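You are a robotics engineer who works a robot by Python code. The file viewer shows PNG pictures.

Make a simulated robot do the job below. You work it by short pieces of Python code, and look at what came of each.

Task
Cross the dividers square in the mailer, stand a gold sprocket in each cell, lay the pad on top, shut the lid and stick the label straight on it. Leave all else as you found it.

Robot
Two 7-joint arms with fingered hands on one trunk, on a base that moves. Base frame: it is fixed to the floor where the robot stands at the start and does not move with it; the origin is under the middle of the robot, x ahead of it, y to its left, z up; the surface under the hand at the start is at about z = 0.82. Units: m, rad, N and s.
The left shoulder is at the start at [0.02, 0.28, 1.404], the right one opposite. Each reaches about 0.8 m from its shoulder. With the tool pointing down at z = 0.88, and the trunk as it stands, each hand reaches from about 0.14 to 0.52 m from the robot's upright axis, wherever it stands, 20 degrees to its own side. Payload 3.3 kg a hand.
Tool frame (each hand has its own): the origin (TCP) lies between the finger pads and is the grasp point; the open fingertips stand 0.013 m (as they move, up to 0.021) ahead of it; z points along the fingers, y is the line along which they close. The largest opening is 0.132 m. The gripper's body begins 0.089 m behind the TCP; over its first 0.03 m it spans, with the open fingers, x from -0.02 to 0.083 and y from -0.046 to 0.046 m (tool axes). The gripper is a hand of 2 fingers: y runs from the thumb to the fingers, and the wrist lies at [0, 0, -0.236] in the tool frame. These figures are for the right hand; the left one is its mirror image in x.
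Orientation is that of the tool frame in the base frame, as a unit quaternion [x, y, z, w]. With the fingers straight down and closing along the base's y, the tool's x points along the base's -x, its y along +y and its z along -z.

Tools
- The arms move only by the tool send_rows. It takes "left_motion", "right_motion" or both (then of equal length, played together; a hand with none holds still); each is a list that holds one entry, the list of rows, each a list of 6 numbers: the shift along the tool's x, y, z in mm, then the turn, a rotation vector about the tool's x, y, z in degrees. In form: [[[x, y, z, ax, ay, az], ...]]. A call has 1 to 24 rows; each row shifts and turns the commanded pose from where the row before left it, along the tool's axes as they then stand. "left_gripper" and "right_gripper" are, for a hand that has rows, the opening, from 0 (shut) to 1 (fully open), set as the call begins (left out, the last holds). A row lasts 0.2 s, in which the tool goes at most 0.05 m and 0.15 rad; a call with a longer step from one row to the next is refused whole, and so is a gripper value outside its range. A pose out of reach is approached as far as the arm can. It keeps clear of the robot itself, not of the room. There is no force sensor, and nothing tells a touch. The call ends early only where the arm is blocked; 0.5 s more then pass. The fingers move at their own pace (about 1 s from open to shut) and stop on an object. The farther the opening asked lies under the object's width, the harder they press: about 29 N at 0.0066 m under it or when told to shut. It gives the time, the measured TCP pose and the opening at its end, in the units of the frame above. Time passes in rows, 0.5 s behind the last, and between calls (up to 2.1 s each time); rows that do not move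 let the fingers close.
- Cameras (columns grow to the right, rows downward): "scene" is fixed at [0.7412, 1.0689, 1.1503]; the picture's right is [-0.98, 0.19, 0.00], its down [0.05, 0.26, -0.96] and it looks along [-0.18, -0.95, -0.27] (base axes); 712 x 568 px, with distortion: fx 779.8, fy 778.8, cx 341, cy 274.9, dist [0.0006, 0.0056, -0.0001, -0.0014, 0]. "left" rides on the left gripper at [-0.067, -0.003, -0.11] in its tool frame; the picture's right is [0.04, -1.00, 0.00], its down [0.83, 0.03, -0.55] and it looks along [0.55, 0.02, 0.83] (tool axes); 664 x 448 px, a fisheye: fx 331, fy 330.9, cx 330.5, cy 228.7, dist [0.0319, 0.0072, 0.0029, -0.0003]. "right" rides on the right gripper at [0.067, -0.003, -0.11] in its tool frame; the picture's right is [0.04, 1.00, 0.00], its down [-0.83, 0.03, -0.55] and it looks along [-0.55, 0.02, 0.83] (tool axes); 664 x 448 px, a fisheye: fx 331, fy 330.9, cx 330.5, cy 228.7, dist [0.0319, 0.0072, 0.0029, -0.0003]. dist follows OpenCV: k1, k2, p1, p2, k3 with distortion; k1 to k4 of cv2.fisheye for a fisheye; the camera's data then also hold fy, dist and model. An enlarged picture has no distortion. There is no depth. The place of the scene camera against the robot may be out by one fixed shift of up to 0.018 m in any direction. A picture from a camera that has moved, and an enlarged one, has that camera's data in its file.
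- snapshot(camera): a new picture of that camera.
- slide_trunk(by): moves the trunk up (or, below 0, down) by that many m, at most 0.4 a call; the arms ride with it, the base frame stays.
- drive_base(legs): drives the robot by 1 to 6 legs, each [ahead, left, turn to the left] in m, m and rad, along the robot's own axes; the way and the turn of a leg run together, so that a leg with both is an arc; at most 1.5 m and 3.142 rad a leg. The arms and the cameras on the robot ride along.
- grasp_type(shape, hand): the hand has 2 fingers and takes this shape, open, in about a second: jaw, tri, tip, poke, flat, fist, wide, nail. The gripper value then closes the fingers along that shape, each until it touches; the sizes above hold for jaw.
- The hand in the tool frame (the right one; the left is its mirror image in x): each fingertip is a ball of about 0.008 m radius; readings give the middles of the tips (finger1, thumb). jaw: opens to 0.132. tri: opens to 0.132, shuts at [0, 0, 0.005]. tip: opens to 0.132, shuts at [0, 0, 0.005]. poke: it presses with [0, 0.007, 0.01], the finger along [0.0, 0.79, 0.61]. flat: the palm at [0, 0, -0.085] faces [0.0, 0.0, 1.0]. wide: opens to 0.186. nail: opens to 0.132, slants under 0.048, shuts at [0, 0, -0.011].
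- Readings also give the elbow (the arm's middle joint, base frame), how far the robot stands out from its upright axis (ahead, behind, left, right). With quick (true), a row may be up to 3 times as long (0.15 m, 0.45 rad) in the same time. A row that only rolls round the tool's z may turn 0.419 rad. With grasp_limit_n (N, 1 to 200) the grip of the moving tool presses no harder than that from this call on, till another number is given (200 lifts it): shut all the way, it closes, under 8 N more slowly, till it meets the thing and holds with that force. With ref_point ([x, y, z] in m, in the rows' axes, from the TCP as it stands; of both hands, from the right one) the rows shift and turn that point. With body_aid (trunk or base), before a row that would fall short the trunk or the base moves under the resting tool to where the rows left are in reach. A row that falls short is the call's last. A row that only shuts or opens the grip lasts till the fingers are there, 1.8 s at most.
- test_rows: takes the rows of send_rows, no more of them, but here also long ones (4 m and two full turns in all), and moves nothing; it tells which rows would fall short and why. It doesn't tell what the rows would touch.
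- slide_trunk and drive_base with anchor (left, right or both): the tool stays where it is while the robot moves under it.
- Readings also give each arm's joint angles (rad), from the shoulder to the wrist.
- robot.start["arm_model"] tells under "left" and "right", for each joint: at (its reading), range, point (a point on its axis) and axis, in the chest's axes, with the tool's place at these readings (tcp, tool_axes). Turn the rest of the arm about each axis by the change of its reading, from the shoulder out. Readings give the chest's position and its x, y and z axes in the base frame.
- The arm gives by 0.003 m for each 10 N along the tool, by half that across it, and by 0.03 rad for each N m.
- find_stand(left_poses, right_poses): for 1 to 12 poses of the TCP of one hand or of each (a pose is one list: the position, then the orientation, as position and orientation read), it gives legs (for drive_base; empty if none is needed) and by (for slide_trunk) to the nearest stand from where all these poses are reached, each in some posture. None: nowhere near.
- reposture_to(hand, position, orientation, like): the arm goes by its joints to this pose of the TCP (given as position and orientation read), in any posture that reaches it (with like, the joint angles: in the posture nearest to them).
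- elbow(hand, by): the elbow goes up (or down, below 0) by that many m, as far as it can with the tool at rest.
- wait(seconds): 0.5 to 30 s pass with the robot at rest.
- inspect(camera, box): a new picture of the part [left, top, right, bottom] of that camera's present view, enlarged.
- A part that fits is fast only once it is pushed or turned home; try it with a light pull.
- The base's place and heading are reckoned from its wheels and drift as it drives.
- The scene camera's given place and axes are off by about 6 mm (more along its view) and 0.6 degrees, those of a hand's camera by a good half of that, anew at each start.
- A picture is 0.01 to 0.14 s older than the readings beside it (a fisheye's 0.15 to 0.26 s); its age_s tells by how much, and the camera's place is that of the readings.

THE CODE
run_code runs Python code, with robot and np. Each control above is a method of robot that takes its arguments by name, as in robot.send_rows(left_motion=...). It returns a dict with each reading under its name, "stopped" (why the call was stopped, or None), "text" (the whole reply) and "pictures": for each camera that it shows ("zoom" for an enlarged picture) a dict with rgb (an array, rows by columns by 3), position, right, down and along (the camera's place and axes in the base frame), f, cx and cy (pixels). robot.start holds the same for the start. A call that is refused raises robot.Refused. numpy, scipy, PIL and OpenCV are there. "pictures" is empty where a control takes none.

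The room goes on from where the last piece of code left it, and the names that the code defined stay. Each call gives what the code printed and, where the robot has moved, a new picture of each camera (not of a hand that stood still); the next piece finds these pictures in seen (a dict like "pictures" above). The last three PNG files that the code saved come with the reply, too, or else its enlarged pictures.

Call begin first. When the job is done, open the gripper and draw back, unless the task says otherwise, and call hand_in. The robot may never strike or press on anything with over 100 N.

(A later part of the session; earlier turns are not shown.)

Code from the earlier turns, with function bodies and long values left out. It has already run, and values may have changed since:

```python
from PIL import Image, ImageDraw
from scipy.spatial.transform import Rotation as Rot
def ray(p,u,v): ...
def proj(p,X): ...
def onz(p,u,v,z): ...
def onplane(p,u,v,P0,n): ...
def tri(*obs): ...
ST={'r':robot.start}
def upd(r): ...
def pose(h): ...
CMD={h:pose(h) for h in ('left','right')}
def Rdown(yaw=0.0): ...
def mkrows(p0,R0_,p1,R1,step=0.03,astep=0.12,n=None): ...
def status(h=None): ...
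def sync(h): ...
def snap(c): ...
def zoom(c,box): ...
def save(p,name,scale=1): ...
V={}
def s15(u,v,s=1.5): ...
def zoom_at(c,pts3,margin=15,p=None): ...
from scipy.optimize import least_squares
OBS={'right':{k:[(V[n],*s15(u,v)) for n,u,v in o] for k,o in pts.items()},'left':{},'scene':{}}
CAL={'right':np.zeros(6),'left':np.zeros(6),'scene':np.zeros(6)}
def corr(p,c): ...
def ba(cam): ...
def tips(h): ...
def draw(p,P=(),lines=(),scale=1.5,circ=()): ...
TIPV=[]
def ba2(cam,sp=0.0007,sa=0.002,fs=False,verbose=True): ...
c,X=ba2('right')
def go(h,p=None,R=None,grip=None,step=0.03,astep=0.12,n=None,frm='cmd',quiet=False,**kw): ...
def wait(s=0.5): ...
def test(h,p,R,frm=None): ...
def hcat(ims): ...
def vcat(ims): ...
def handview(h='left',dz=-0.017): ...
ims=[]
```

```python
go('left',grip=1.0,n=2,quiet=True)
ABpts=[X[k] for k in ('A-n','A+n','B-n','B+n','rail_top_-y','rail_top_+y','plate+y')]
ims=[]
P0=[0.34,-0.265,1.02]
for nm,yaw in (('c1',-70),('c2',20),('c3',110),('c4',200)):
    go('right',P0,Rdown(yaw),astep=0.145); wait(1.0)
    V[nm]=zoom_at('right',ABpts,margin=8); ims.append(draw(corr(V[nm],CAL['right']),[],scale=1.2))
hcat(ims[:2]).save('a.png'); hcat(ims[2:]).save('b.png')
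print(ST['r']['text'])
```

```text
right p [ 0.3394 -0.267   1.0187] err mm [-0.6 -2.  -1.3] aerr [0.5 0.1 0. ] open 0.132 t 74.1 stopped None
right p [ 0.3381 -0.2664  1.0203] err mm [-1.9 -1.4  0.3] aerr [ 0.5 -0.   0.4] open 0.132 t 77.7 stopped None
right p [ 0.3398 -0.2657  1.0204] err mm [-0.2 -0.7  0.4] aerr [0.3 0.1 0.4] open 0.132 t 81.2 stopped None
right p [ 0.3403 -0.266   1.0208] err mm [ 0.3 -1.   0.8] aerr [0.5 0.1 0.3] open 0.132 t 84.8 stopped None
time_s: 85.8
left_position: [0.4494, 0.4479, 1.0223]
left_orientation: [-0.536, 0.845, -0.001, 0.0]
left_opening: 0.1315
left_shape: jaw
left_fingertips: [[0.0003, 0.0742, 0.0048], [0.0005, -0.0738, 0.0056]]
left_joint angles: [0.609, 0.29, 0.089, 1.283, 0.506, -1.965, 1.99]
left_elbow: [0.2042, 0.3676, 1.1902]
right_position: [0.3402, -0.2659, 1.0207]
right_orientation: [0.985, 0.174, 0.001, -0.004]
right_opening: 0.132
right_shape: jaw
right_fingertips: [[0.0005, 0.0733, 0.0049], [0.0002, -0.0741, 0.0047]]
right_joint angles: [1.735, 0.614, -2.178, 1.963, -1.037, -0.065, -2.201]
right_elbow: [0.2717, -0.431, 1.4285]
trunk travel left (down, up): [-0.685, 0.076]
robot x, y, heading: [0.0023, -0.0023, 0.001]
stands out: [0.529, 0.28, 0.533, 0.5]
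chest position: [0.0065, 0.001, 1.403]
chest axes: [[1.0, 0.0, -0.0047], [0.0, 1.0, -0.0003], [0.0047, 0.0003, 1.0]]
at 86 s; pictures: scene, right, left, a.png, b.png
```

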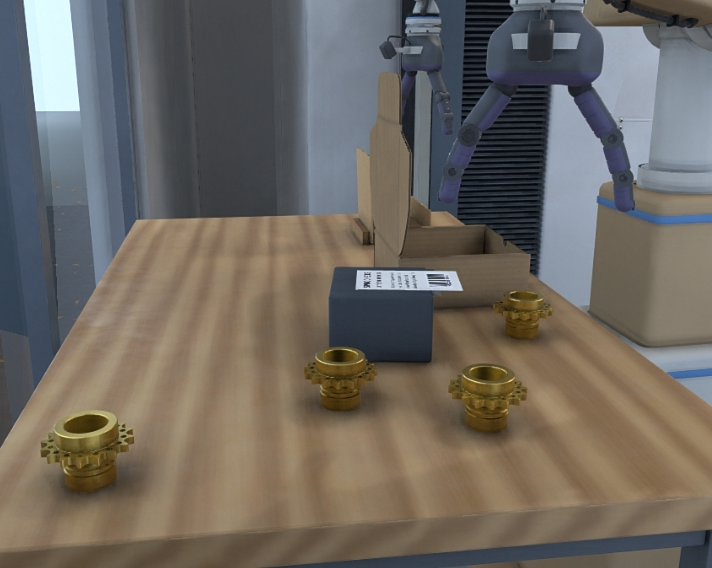

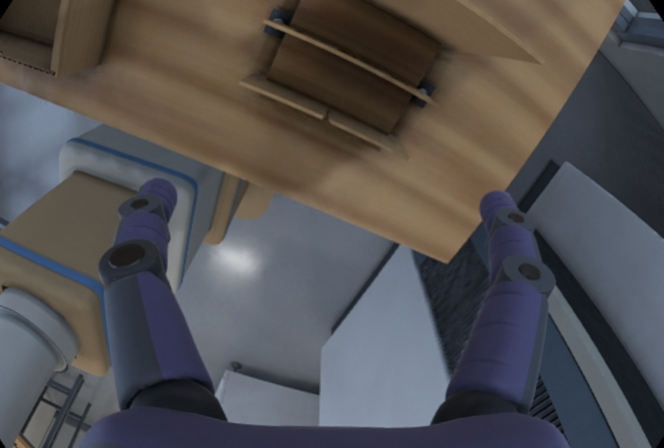

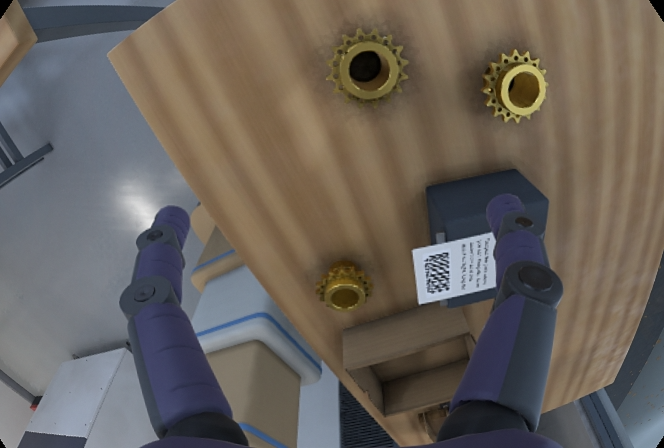

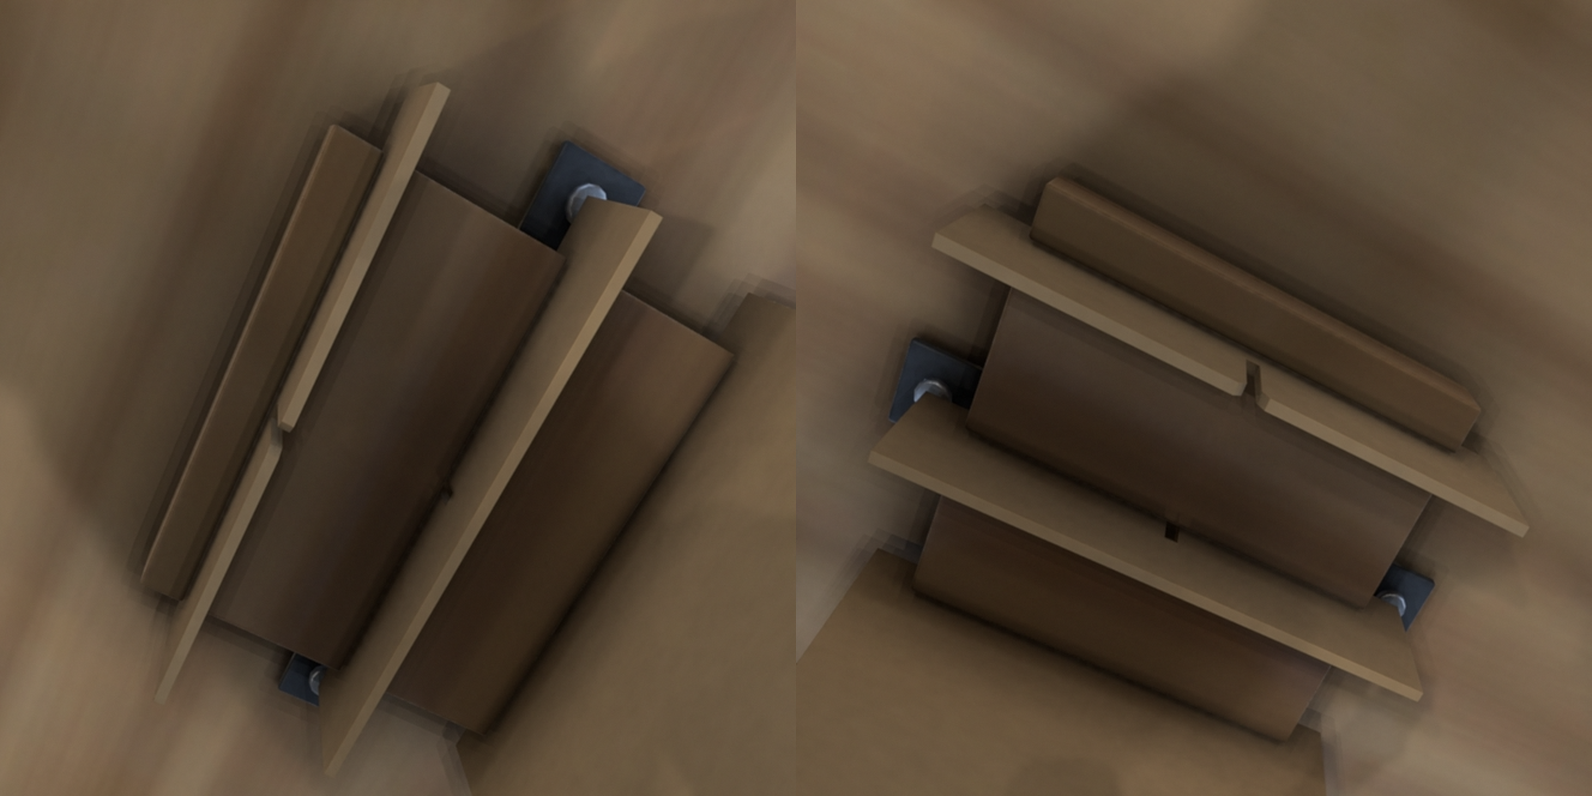

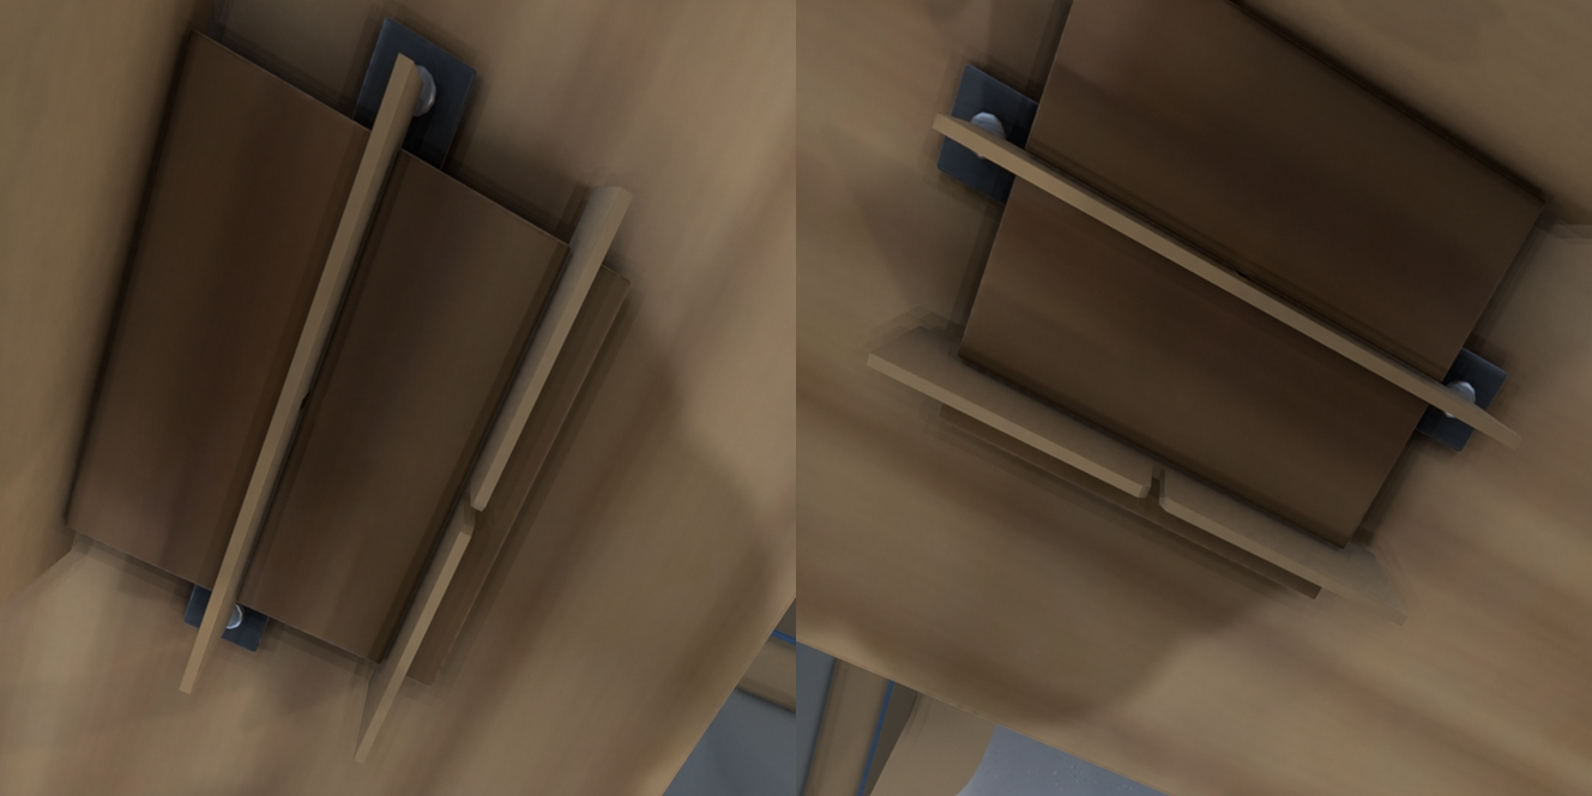

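```python
def add(cam,view,d,s=1.2,ox=0,oy=0):
    for k,(u,v) in d.items(): OBS[cam].setdefault(k,[]).append((V[view],*s15(u-ox,v-oy,s)))
add('right','c1',{'A+n':(437,82),'A+f':(450,90),'A-n':(156,698),'A-f':(165,702),'B+n':(649,210),'B+f':(662,217),'B-n':(325,772),'plate+y':(568,141),'plate+yf':(645,188),'rail_top_+y':(333,124),'rail_top_-y':(142,583),'As+n':(281,426)})
add('right','c2',{'A-n':(937,232),'A-f':(932,246),'A+n':(1530,524),'A+f':(1524,536),'B-n':(873,450),'B+n':(1423,691),'plate+y':(1435,581),'plate-y':(914,338),'rail_top_-y':(1047,184),'rail_top_+y':(1481,408),'As+n':(1268,400)},ox=796)
add('right','c3',{'A-n':(633,195),'A-f':(619,187),'A+n':(364,762),'A+f':(355,758),'B-n':(414,60),'B+n':(189,694),'B+f':(179,690),'plate-y':(476,70),'plate+y':(256,651),'rail_top_-y':(630,283),'rail_top_+y':(432,685),'As+n':(470,536)})
add('right','c4',{'A+n':(867,365),'A+f':(872,353),'A-n':(1401,625),'B+n':(932,126),'B+f':(938,113),'B-n':(1515,447),'plate+y':(937,165),'plate+yf':(968,65),'plate-y':(1463,451),'rail_top_-y':(1315,599)},ox=796)
FIX={'right':[(TIPV[2][0],TIPV[2][1][0],s15(1362-996,218,0.75)),(TIPV[2][0],TIPV[2][1][1],s15(1125-996,212,0.75))],'left':[],'scene':[]}
def ba2(cam,sp=0.0007,sa=0.002,fix=True,verbose=True,keys=None):
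    O=OBS[cam]; names=[k for k in O if len(O[k])>1 and (keys is None or k in keys)]
    views=[]
    for k in names:
        for p,u,v in O[k]:
            if not any(p is q for q in views): views.append(p)
    idx=lambda p:[i for i,q in enumerate(views) if q is p][0]
    ob=[(j,idx(p),u,v) for j,k in enumerate(names) for p,u,v in O[k]]
    X0=np.array([tri(*O[k])[0] for k in names]); nv=len(views)
    def res(x):
        c=x[:6]; D=x[6:6+6*nv].reshape(-1,6); X=x[6+6*nv:].reshape(-1,3); out=[]
        Q=[corr(p,c+D[i]) for i,p in enumerate(views)]
        for j,i,u,v in ob: out+=list((proj(Q[i],X[j])-[u,v])/1.0)
        if fix:
            for p,Xf,uv in FIX[cam]: out+=list((proj(corr(p,c),Xf)-uv)/6.0)
        out+=list(c[:3]/[0.003,0.003,0.006])+list(c[3:]/0.006)+list((D/([sp]*3+[sa]*3)).ravel())
        return np.array(out)
    s=least_squares(res,np.r_[np.zeros(6+6*nv),X0.ravel()],loss='soft_l1',x_scale=0.001,max_nfev=40)
    x=s.x; cov=np.linalg.inv(s.jac.T@s.jac)
    print('cal mm',x[:3]*1000,'deg',np.degrees(x[3:6]),'sd',np.sqrt(np.diag(cov))[:6]*[1e3,1e3,1e3,57,57,57],'cost',s.cost)
    D=x[6:6+6*nv].reshape(-1,6)
    X=dict(zip(names,x[6+6*nv:].reshape(-1,3)))
    if verbose:
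        print(np.round(np.c_[D[:,:3]*1000,np.degrees(D[:,3:])],2))
        for k in names: print(k,X[k])
    return x[:6],X
c,X=ba2('right',fix=False,verbose=False)
c,X=ba2('right')
```

```text
cal mm [0.4482 0.5009 0.4621] deg [-0.039  -0.1583  0.2728] sd [0.7638 2.1468 3.3027 0.11   0.1766 0.2347] cost 52.2317685382171
cal mm [ 0.652   4.8754 -4.9868] deg [-0.0122 -0.171   0.2668] sd [0.6342 0.6349 1.7372 0.1103 0.1674 0.2282] cost 55.31566442751917
[[-0.2  -0.49  0.39  0.01 -0.02  0.06]
 [-0.6   0.04 -0.38 -0.01 -0.09 -0.01]
 [-0.34 -0.2   1.21  0.09  0.01 -0.02]
 [ 1.97  0.12 -1.64 -0.02  0.19  0.02]
 [ 0.46  0.06 -0.56  0.03  0.02  0.01]
 [-0.38 -0.12 -0.25  0.01 -0.06  0.01]
 [ 0.42  0.08  0.29  0.    0.06  0.  ]
 [-0.42  0.22  0.34 -0.02 -0.05 -0.04]
 [-0.16 -1.27  0.27  0.07 -0.05 -0.1 ]
 [-0.22 -0.13 -0.03 -0.04 -0.1   0.64]
 [ 0.3   0.85 -0.33 -0.07  0.15 -0.04]]
A-n [ 0.3328 -0.3397  0.8798]
A+n [ 0.3415 -0.1906  0.8798]
A-f [ 0.3358 -0.34    0.8797]
A+f [ 0.3444 -0.1908  0.8801]
B-n [ 0.3834 -0.3428  0.8807]
B+n [ 0.392  -0.1936  0.8812]
P+n [ 0.4466 -0.1971  0.9746]
P-n [ 0.4377 -0.3462  0.975 ]
rail_top_-y [ 0.3203 -0.3247  0.8433]
rail_top_+y [ 0.3274 -0.2041  0.8429]
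plate+y [ 0.3823 -0.1851  0.8223]
bx_ft- [ 0.3054 -0.0264  0.8941]
bx_ft+ [0.3157 0.1569 0.8961]
bx_fb- [ 0.3065 -0.026   0.8278]
bx_notch- [0.3125 0.0547 0.8938]
bx_notch+ [0.3137 0.0768 0.8945]
bx_inbb+ [0.4819 0.1398 0.8299]
bx_int-f [ 0.3103 -0.0181  0.8936]
bx_int+f [0.3193 0.1482 0.8958]
bx_int-b [ 0.4744 -0.0273  0.8927]
bx_int+b [0.4812 0.1402 0.8956]
dot [ 0.4757 -0.0114  0.9189]
dot2 [0.459  0.0992 0.8304]
B+f [ 0.3948 -0.1939  0.8819]
plate+yf [ 0.4056 -0.1869  0.8234]
As+n [ 0.3376 -0.2618  0.8826]
plate-y [ 0.3725 -0.3503  0.8231]
at 86 s; pictures: none, as the robot has not moved
```

```python
CAL['right']=c
def C(p,cam): return corr(p,CAL[cam])
def zc(cam,P,margin=10,w=0.5):
    if w: wait(w)
    p=C(snap(cam),cam); return C(zoom_at(cam,P,margin=margin,p=p),cam)
YR=-3.33
Bc=np.array([0.3892,-0.2683,0.881]); Ac=np.array([0.3386,-0.2653,0.880])
go('right',[0.36,-0.268,1.02],Rdown(90+YR),astep=0.145,grip=0.1)
test('right',[0.39,0.035,0.98],Rdown(87)); test('right',[0.39,0.035,0.87],Rdown(87)); test('right',[0.33,0.035,0.98],Rdown(87))
Rg=Rot.from_rotvec(np.radians(-6)*Rot.from_euler('z',YR,degrees=True).apply([0,1,0]))*Rdown(90+YR)
print(Rg.apply([0,0,1]))
go('right',Bc+[-0.01,0,0.11],Rg)
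go('right',Bc+[0,0,0.022],Rg,step=0.02)
z=zc('right',[Bc+[0,0.076,0],Bc+[0,-0.076,0],Bc+[0.07,0,0.05],Bc+[-0.05,0,0]])
draw(z,tips('right'),lines=[(X['B-n'],X['B+n']),(X['A-n'],X['A+n'])],scale=1.3).save('a.png')
```

```text
right p [ 0.3602 -0.2707  1.0197] err mm [ 0.2 -2.7 -0.3] aerr [ 0.5 -0.  -0.2] open 0.0121 t 89.0 stopped None
right [0.39  0.035 0.98 ] right hand would fall short: row 7 (row 7: the arm would meet the robot's body; short by 0.039 m and 0.0 rad; no clear posture reaches the last pose from here; it does with the base 0.071 m ahead and 0.071 to the left; it does with the tool turned by [0.262, -0.017, 0.0] rad about the base axes; with body_aid the robot looks for a place from which the rows are in reach)
right fingertips at the last pose, as now bent (base frame): [[0.376, 0.035, 0.977], [0.405, 0.034, 0.977]]
right [0.39  0.035 0.87 ] right hand would fall short: row 6, 7 (row 6: the arm would meet the robot's body; short by 0.027 m and 0.0 rad; the last pose is in reach with the trunk moved by -0.55 m; with body_aid the robot looks for a place from which the rows are in reach)
right fingertips at the last pose, as now bent (base frame): [[0.376, 0.036, 0.867], [0.405, 0.034, 0.867]]
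right [0.33  0.035 0.98 ] right hand would fall short: row 7 (row 7: the arm would meet the robot's body; short by 0.019 m and 0.0 rad; the last pose is in reach with the trunk moved by -0.35 m; with body_aid the robot looks for a place from which the rows are in reach)
right fingertips at the last pose, as now bent (base frame): [[0.316, 0.035, 0.977], [0.345, 0.034, 0.977]]
[ 0.1044 -0.0061 -0.9945]
right p [ 0.3799 -0.2694  0.9902] err mm [ 0.7 -1.1 -0.8] aerr [0.5 0.1 0. ] open 0.0123 t 89.9 stopped None
right p [ 0.3897 -0.2691  0.9017] err mm [ 0.5 -0.8 -1.3] aerr [0.3 0.1 0.2] open 0.0123 t 91.4 stopped None
at 92 s; pictures: scene, right, a.png
```

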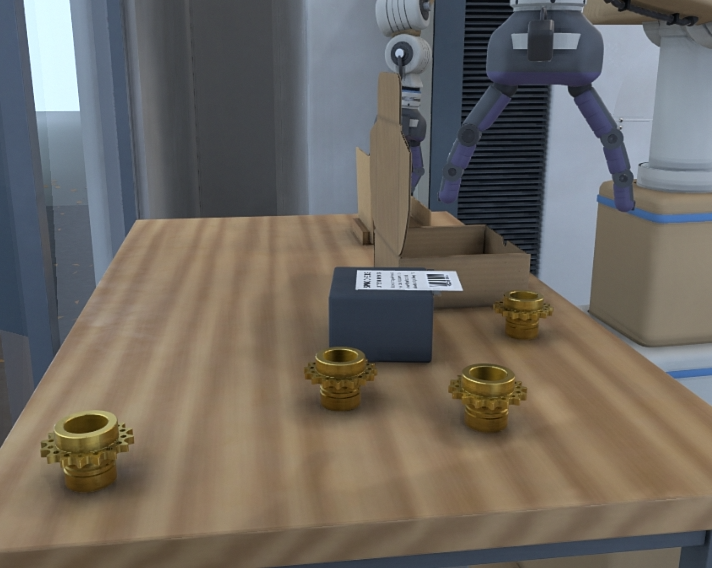

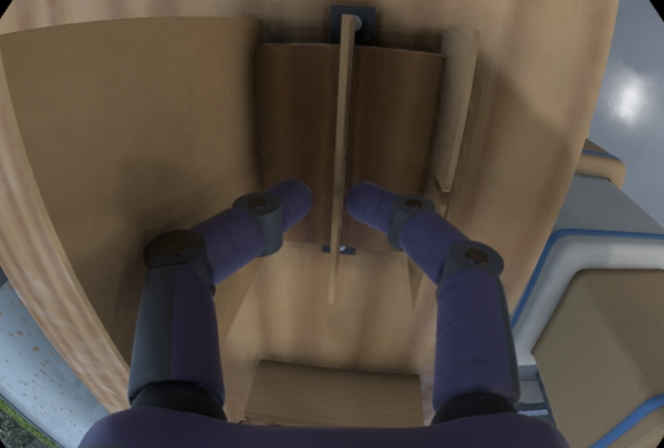

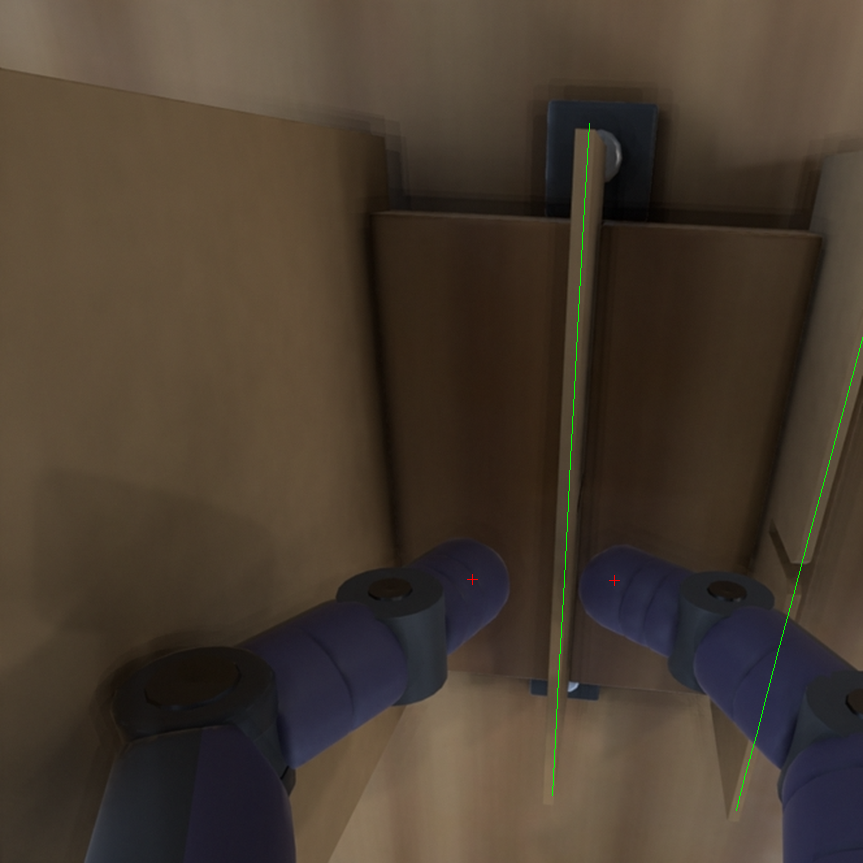

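```python
G=Bc+[0,0.0015,-0.005]
go('right',G,Rg,step=0.01)
go('right',G,Rdown(90+YR),grip=0.045,n=4)
go('right',grip=0.0,n=3,grasp_limit_n=20)
print(ST['r']['right_fingertips'])
z=zc('right',[Bc+[0,0.076,0],Bc+[0,-0.076,0],Bc+[0.05,0,0.0],Bc+[-0.05,0,0]])
a=draw(z,tips('right'),lines=[(X['B-n'],X['B+n']),(X['A-n'],X['A+n'])],scale=1.2)
go('right',G+[0,0,0.03],step=0.008)
z=zc('right',[Bc+[0,0.076,0.03],Bc+[0,-0.076,0.03],Bc+[0.05,0,0.0],Bc+[-0.05,0,0]])
b=draw(z,tips('right'),scale=1.2)
hcat([a,b]).save('a.png')
```

```text
right p [ 0.3892 -0.2666  0.8772] err mm [0.  0.2 1.2] aerr [ 0.3 -0.   0.1] open 0.0123 t 92.9 stopped None
right p [ 0.389  -0.2671  0.8767] err mm [-0.2 -0.3  0.7] aerr [ 0.4 -0.3  0.1] open 0.0056 t 94.2 stopped None
right p [ 0.3899 -0.2665  0.8758] err mm [ 0.7  0.3 -0.2] aerr [ 0.4 -0.4  0. ] open 0.0047 t 95.1 stopped None
[[-0.0005, 0.0067, 0.0031], [0.0005, -0.0068, 0.0026]]
right p [ 0.3899 -0.2668  0.9056] err mm [ 0.7  0.  -0.4] aerr [ 0.5 -0.  -0.1] open 0.0046 t 96.8 stopped None
at 97 s; pictures: scene, right, a.png
```

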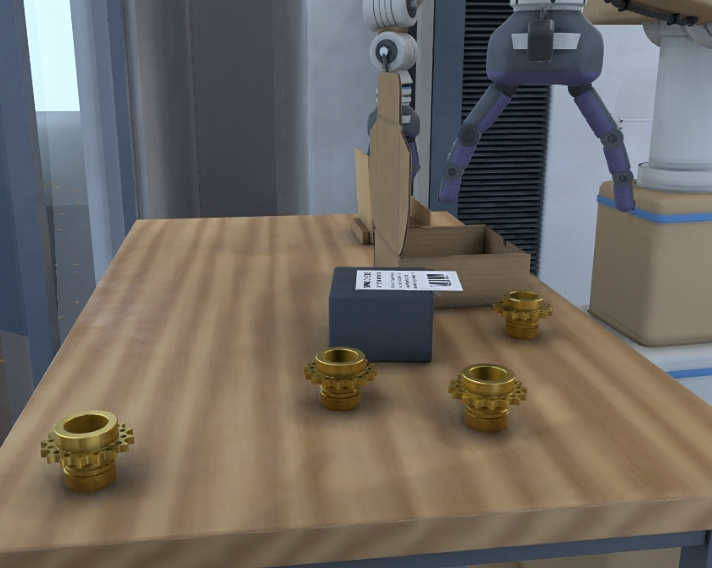

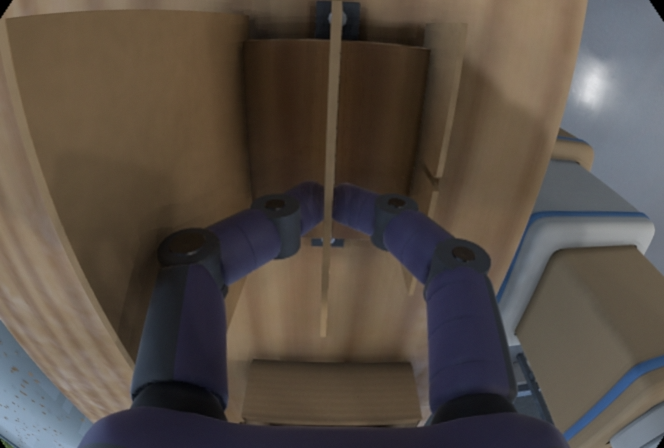

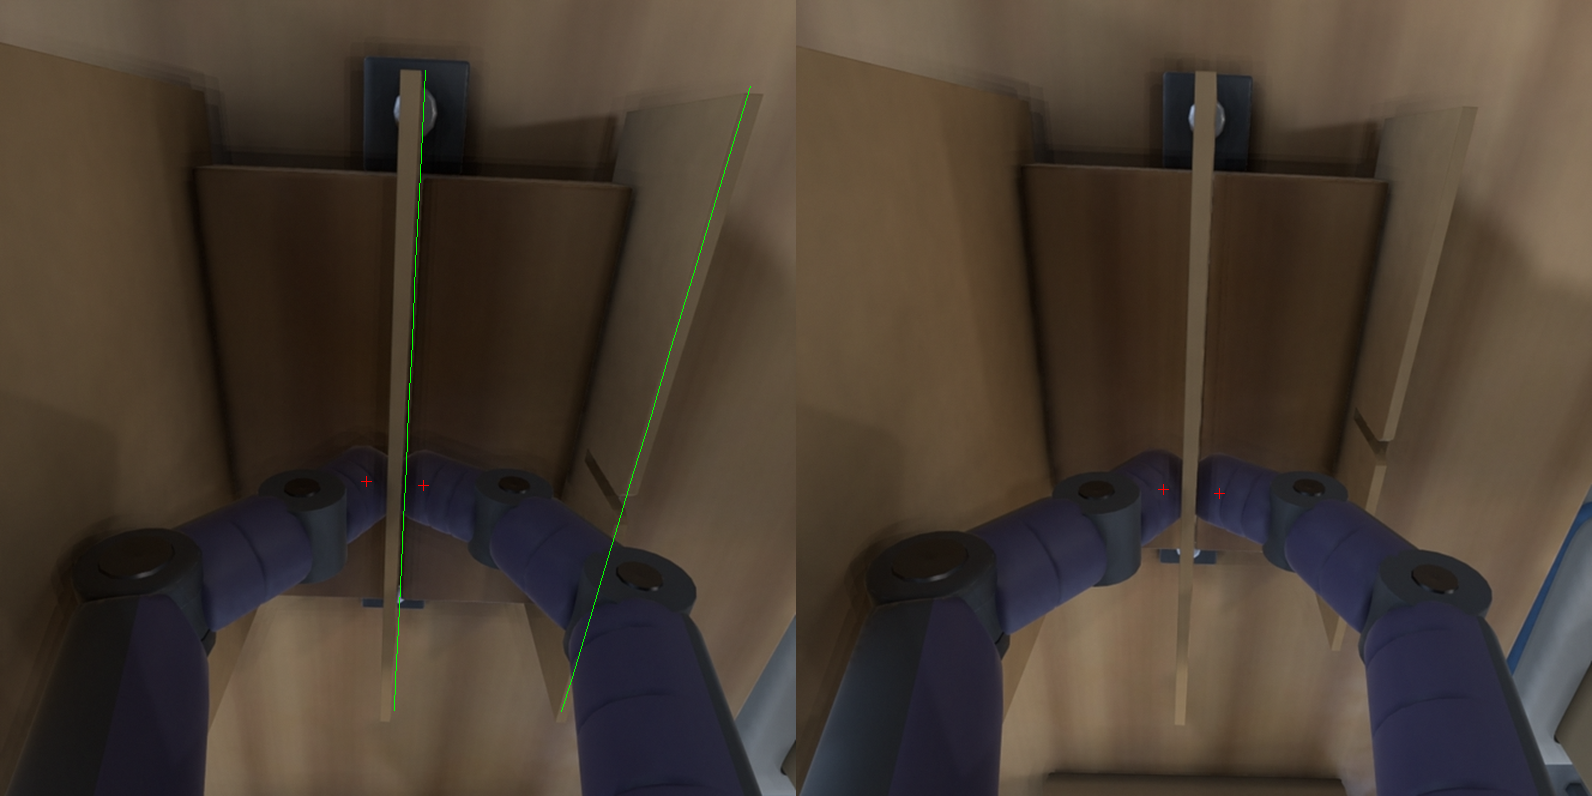

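```python
go('right',G+[0,0,0.075],step=0.015)
H=Ac+[0,0.001,0.071]
go('right',H,step=0.015)
go('right',H,Rdown(YR),astep=0.1)
z=zc('right',[Ac+[0,0.05,0],Ac+[0,-0.05,0],Ac+[0.075,0,0.075],Ac+[-0.07,0,0.075]])
draw(z,tips('right'),lines=[(X['A-n'],X['A+n'])],scale=1.3).save('a.png')
zs=zoom('scene',[370,140,488,258]); draw(zs,scale=1.3).save('b.png')
```

```text
right p [ 0.3889 -0.269   0.9512] err mm [-0.3 -2.2  0.2] aerr [ 0.5 -0.  -0.1] open 0.0046 t 98.4 stopped None
right p [ 0.3384 -0.2655  0.9502] err mm [-0.2 -1.2 -0.8] aerr [ 0.5 -0.  -0.1] open 0.0046 t 99.6 stopped None
right p [ 0.3376 -0.2651  0.9511] err mm [-1.  -0.8  0.1] aerr [ 0.3 -0.1  0.2] open 0.0046 t 103.4 stopped None
at 104 s; pictures: scene, right, a.png, b.png
```

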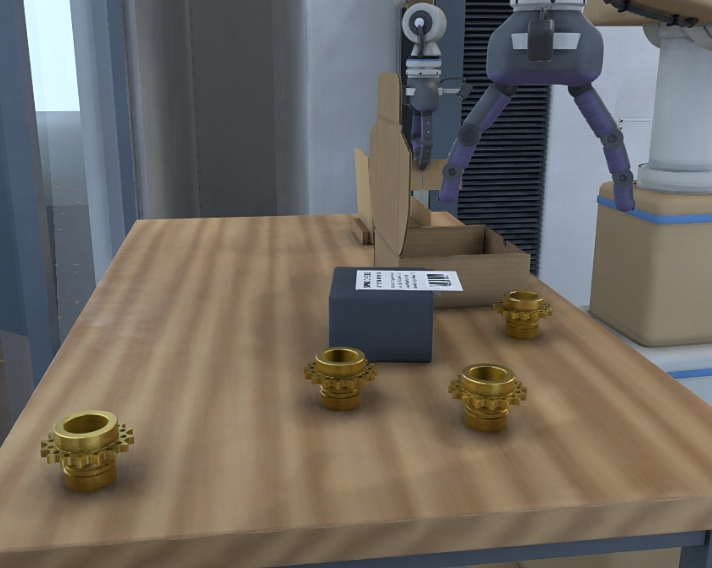

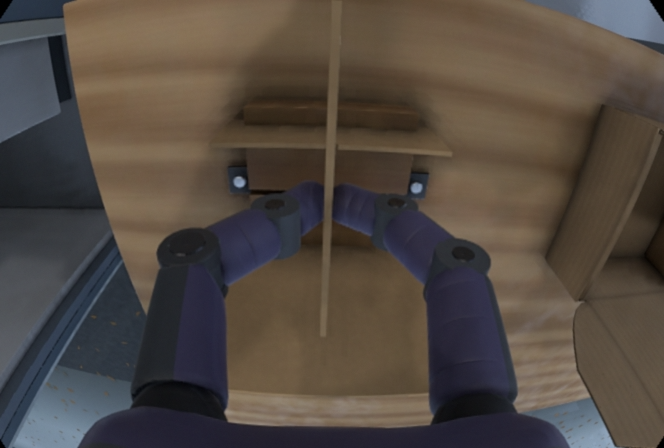

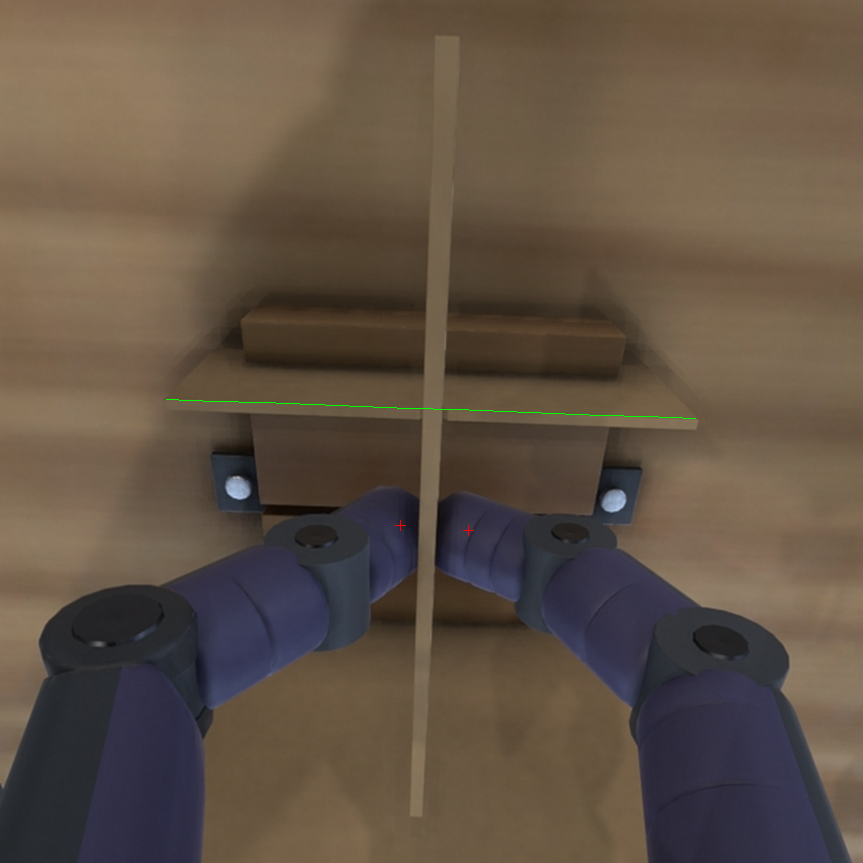

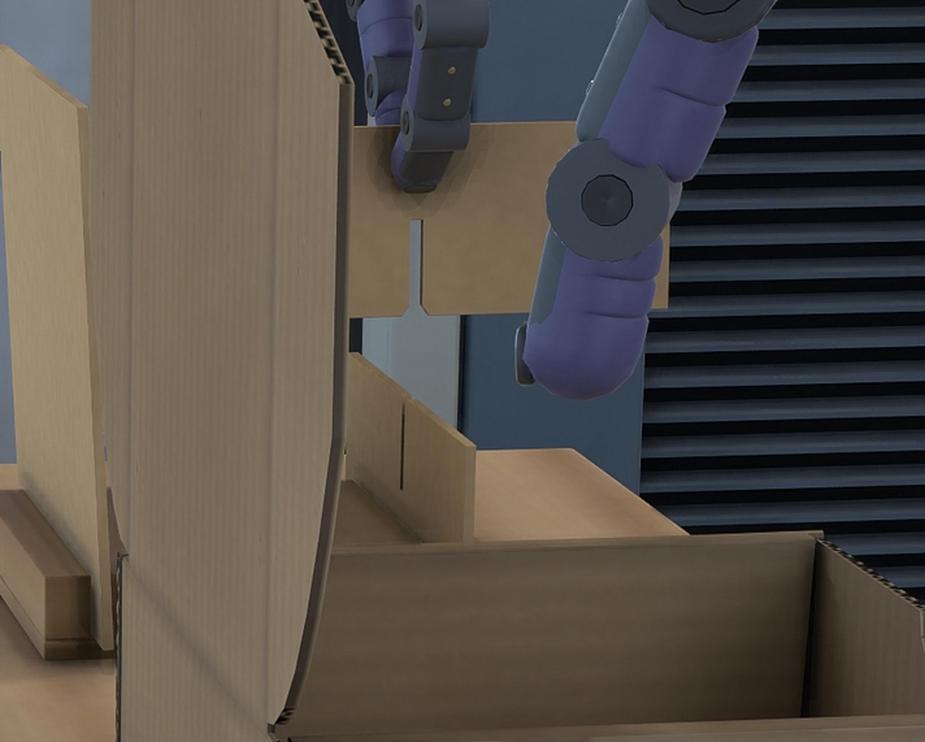

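```python
H=H+[0.0015,0.0005,-0.020]
go('right',H,step=0.007)
def look_ins():
    z=zc('right',[Ac+[0,0.025,0],Ac+[0,-0.025,0]],margin=5)
    zs=zoom('scene',[385,160,465,230])
    hcat([draw(z,scale=1.0),draw(zs,scale=1.0)]).save('a.png')
look_ins()
```

```text
right p [ 0.339  -0.265   0.9301] err mm [-1.1 -1.2 -0.9] aerr [0.2 0.1 0.2] open 0.0046 t 104.9 stopped None
at 105 s; pictures: scene, right, a.png
```

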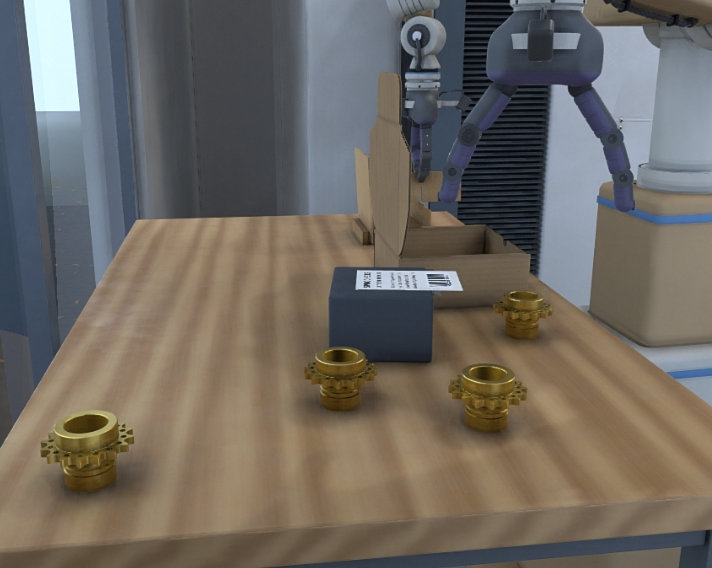

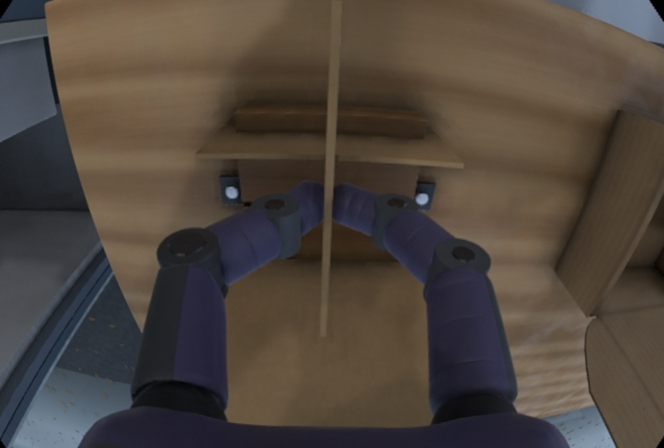

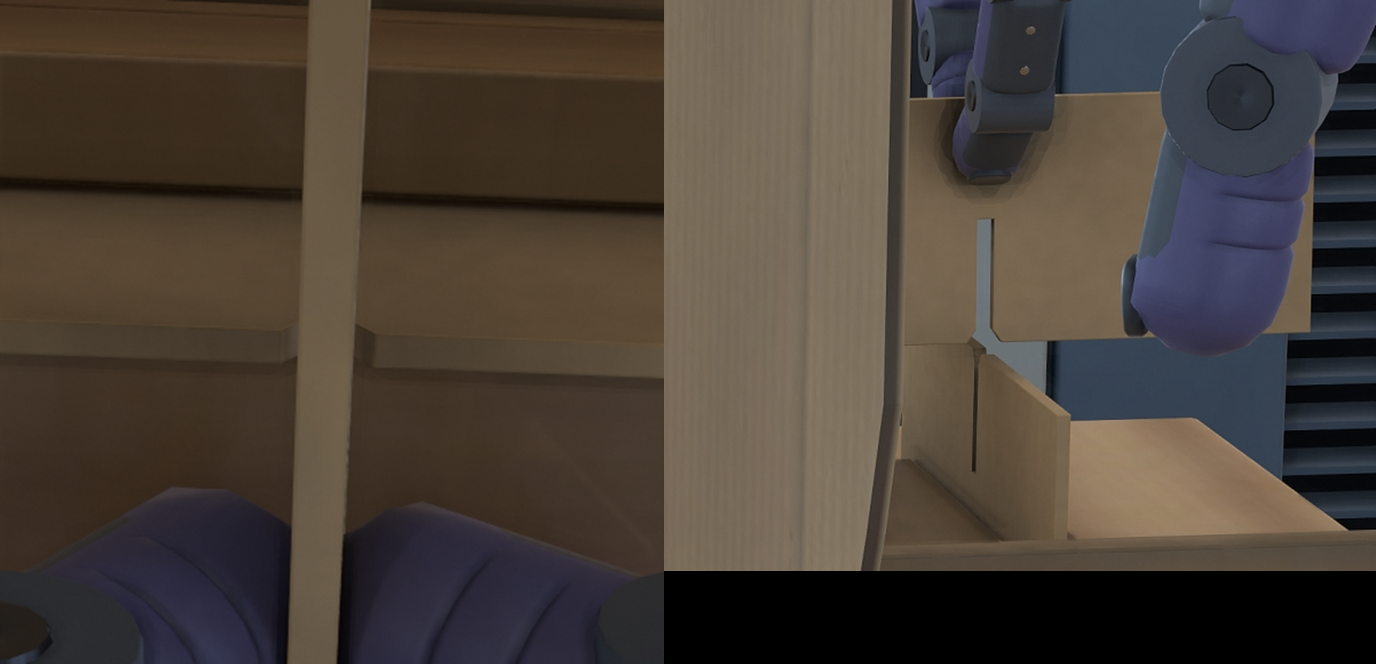

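```python
go('right',H+[0,0,-0.012],step=0.003)
go('right',H+[0,0,-0.024],step=0.003)
go('right',H+[0,0,-0.034],step=0.003)
look_ins()
```

```text
right p [ 0.3397 -0.2648  0.9202] err mm [-0.4 -1.   1.2] aerr [0.2 0.1 0.1] open 0.0046 t 106.7 stopped None
right p [ 0.3398 -0.2647  0.9088] err mm [-0.3 -0.9  1.8] aerr [0.2 0.1 0.1] open 0.0046 t 108.0 stopped None
right p [ 0.3401 -0.2651  0.898 ] err mm [ 0.  -1.3  1. ] aerr [0.3 0.1 0.2] open 0.0046 t 109.3 stopped None
at 110 s; pictures: scene, right, a.png
```

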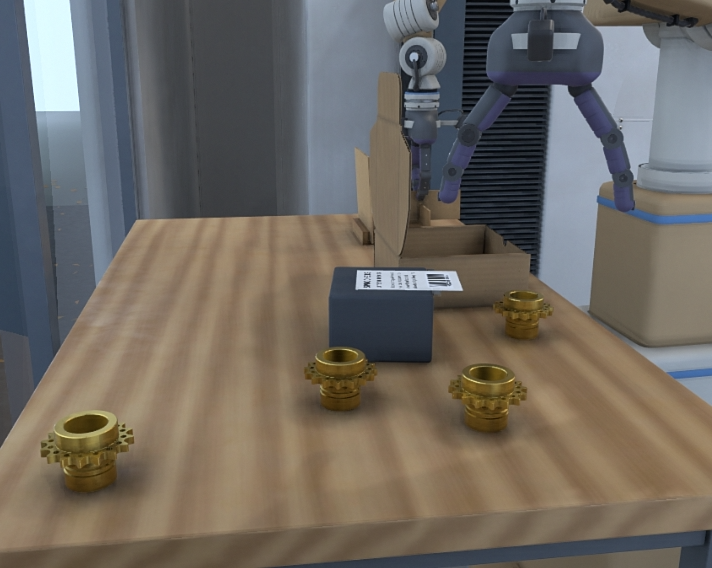

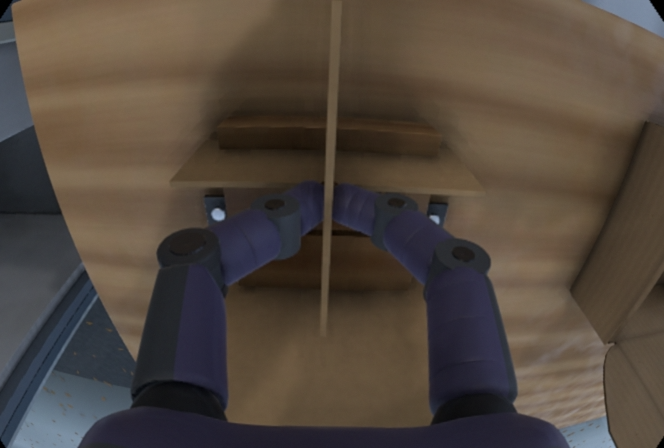

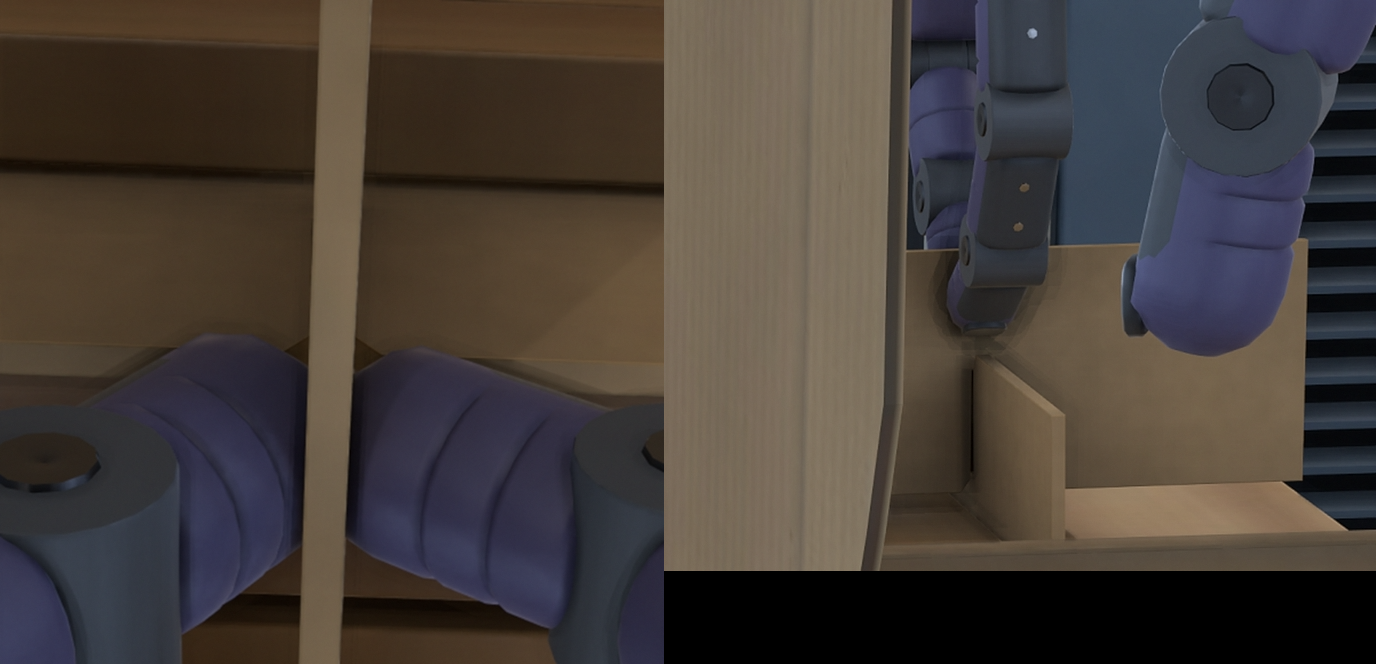

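```python
go('right',H+[0,0,-0.0355],n=1)
go('right',grip=0.12,n=3)
go('right',H+[0,0,0.03],step=0.012)
go('right',H+[0,-0.025,0.03],Rdown(90+YR),astep=0.13)
z=zc('right',[Ac+[0,0.08,0],Ac+[0,-0.08,0],Ac+[0.08,0,0.02],Ac+[-0.08,0,0.02]],margin=10)
zs=zoom('scene',[385,160,465,230])
hcat([draw(z,tips('right'),lines=[(X['A-n'],X['A+n'])],scale=1.2),draw(zs,scale=1.0)]).save('a.png')
```

```text
right p [ 0.3389 -0.2646  0.8956] err mm [-1.2 -0.8  0.1] aerr [0.3 0.1 0.1] open 0.0046 t 110.2 stopped None
right p [ 0.3389 -0.2645  0.8956] err mm [-1.2 -0.7  0.1] aerr [ 0.3 -0.   0.1] open 0.0158 t 111.6 stopped None
right p [ 0.3401 -0.2644  0.9612] err mm [ 0.  -0.6  0.2] aerr [ 0.3 -0.   0.1] open 0.0157 t 113.2 stopped None
right p [ 0.3391 -0.2902  0.9609] err mm [-1.  -1.4 -0.1] aerr [ 0.2 -0.1 -0.1] open 0.0157 t 116.3 stopped None
at 117 s; pictures: scene, right, a.png
```

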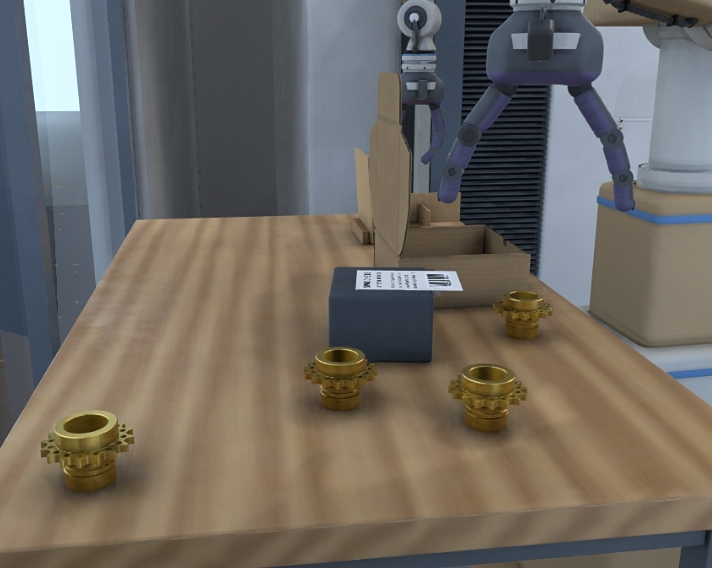

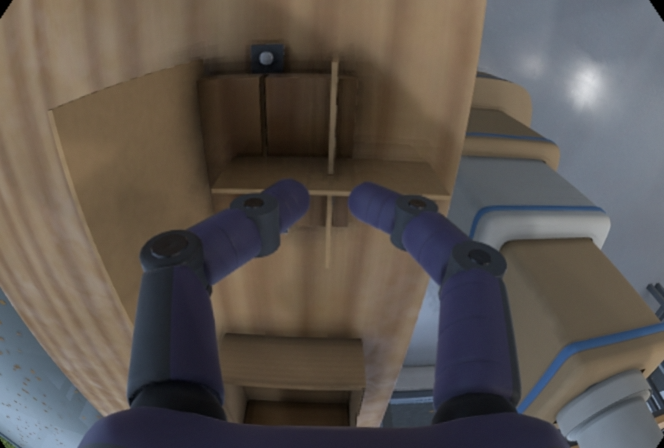

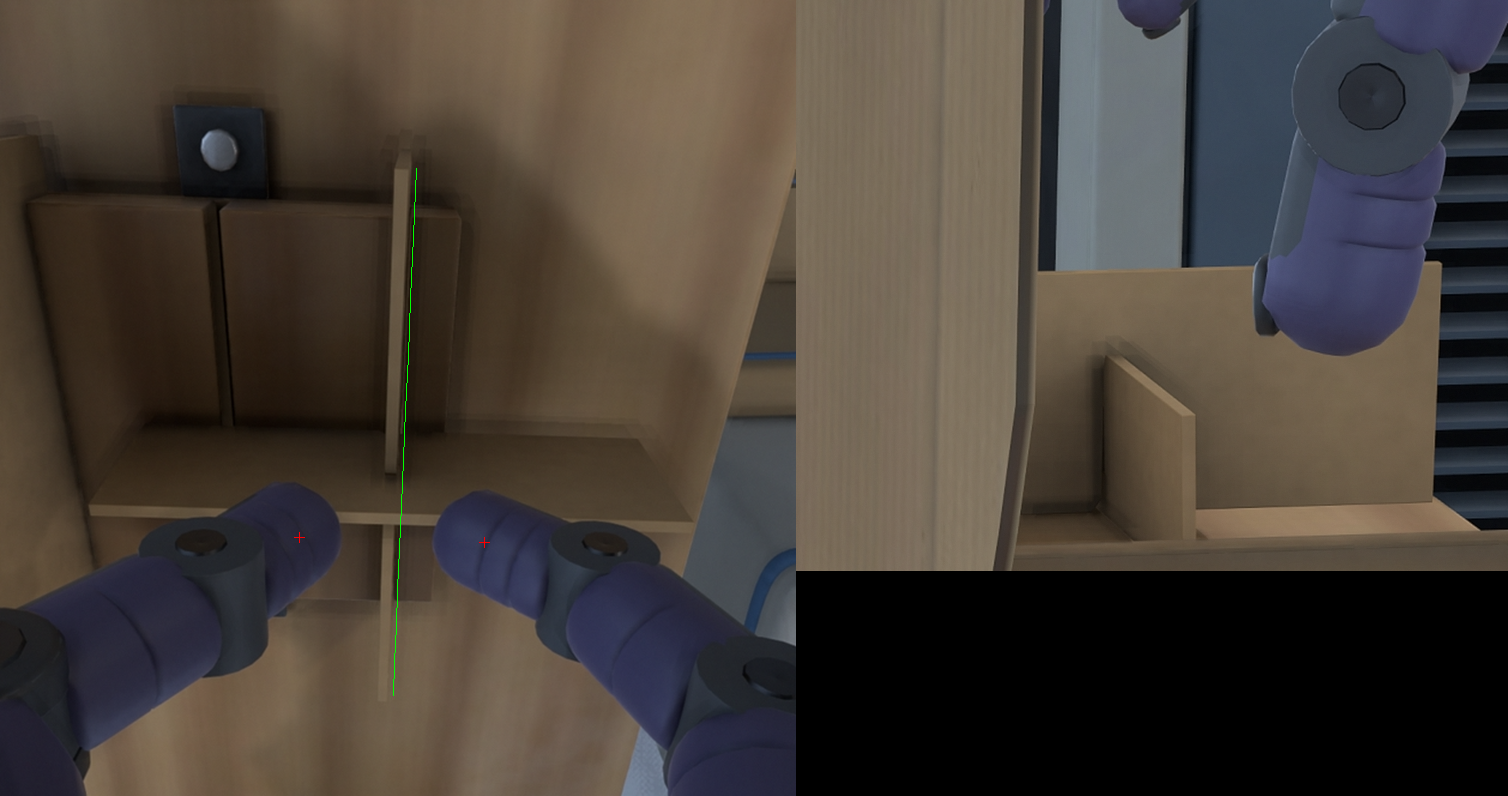

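```python
eY=Rot.from_euler('z',YR,degrees=True).apply([0,1,0]); eX=Rot.from_euler('z',YR,degrees=True).apply([1,0,0])
GA=Ac+eX*0.0022-eY*0.0175+[0,0,-0.006]
go('right',GA+[0,0,0.045],step=0.02)
go('right',GA,step=0.01)
go('right',grip=0.0,n=3,grasp_limit_n=25)
go('right',GA+[0,0,0.015],step=0.004)
zs0=zoom('scene',[385,160,465,230])
go('right',GA+[0,0,0.035],step=0.004)
z=zc('right',[Ac+[0,0.08,0.035],Ac+[0,-0.08,0.035],Ac+[0.08,0,0.035],Ac+[-0.08,0,0.035]],margin=10)
zs=zoom('scene',[385,160,465,230])
draw(z,tips('right'),scale=1.2).save('a.png')
hcat([draw(zs0,scale=1.0),draw(zs,scale=1.0)]).save('b.png')
```

```text
right p [ 0.34   -0.2834  0.9167] err mm [ 0.2 -0.5 -2.3] aerr [ 0.2  0.1 -0.2] open 0.0157 t 117.7 stopped None
right p [ 0.3402 -0.2835  0.8724] err mm [ 0.4 -0.6 -1.6] aerr [ 0.2 -0.  -0.2] open 0.0157 t 119.1 stopped None
right p [ 0.3383 -0.2834  0.8725] err mm [-1.5 -0.5 -1.5] aerr [ 0.2  0.1 -0.2] open 0.0004 t 120.9 stopped None
right p [ 0.3392 -0.2824  0.888 ] err mm [-0.6  0.5 -1. ] aerr [ 0.2 -0.1 -0.2] open 0.0004 t 122.0 stopped None
right p [ 0.3386 -0.2832  0.9093] err mm [-1.2 -0.3  0.3] aerr [ 0.3 -0.  -0.2] open 0.0004 t 123.5 stopped None
at 124 s; pictures: scene, right, a.png, b.png
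```

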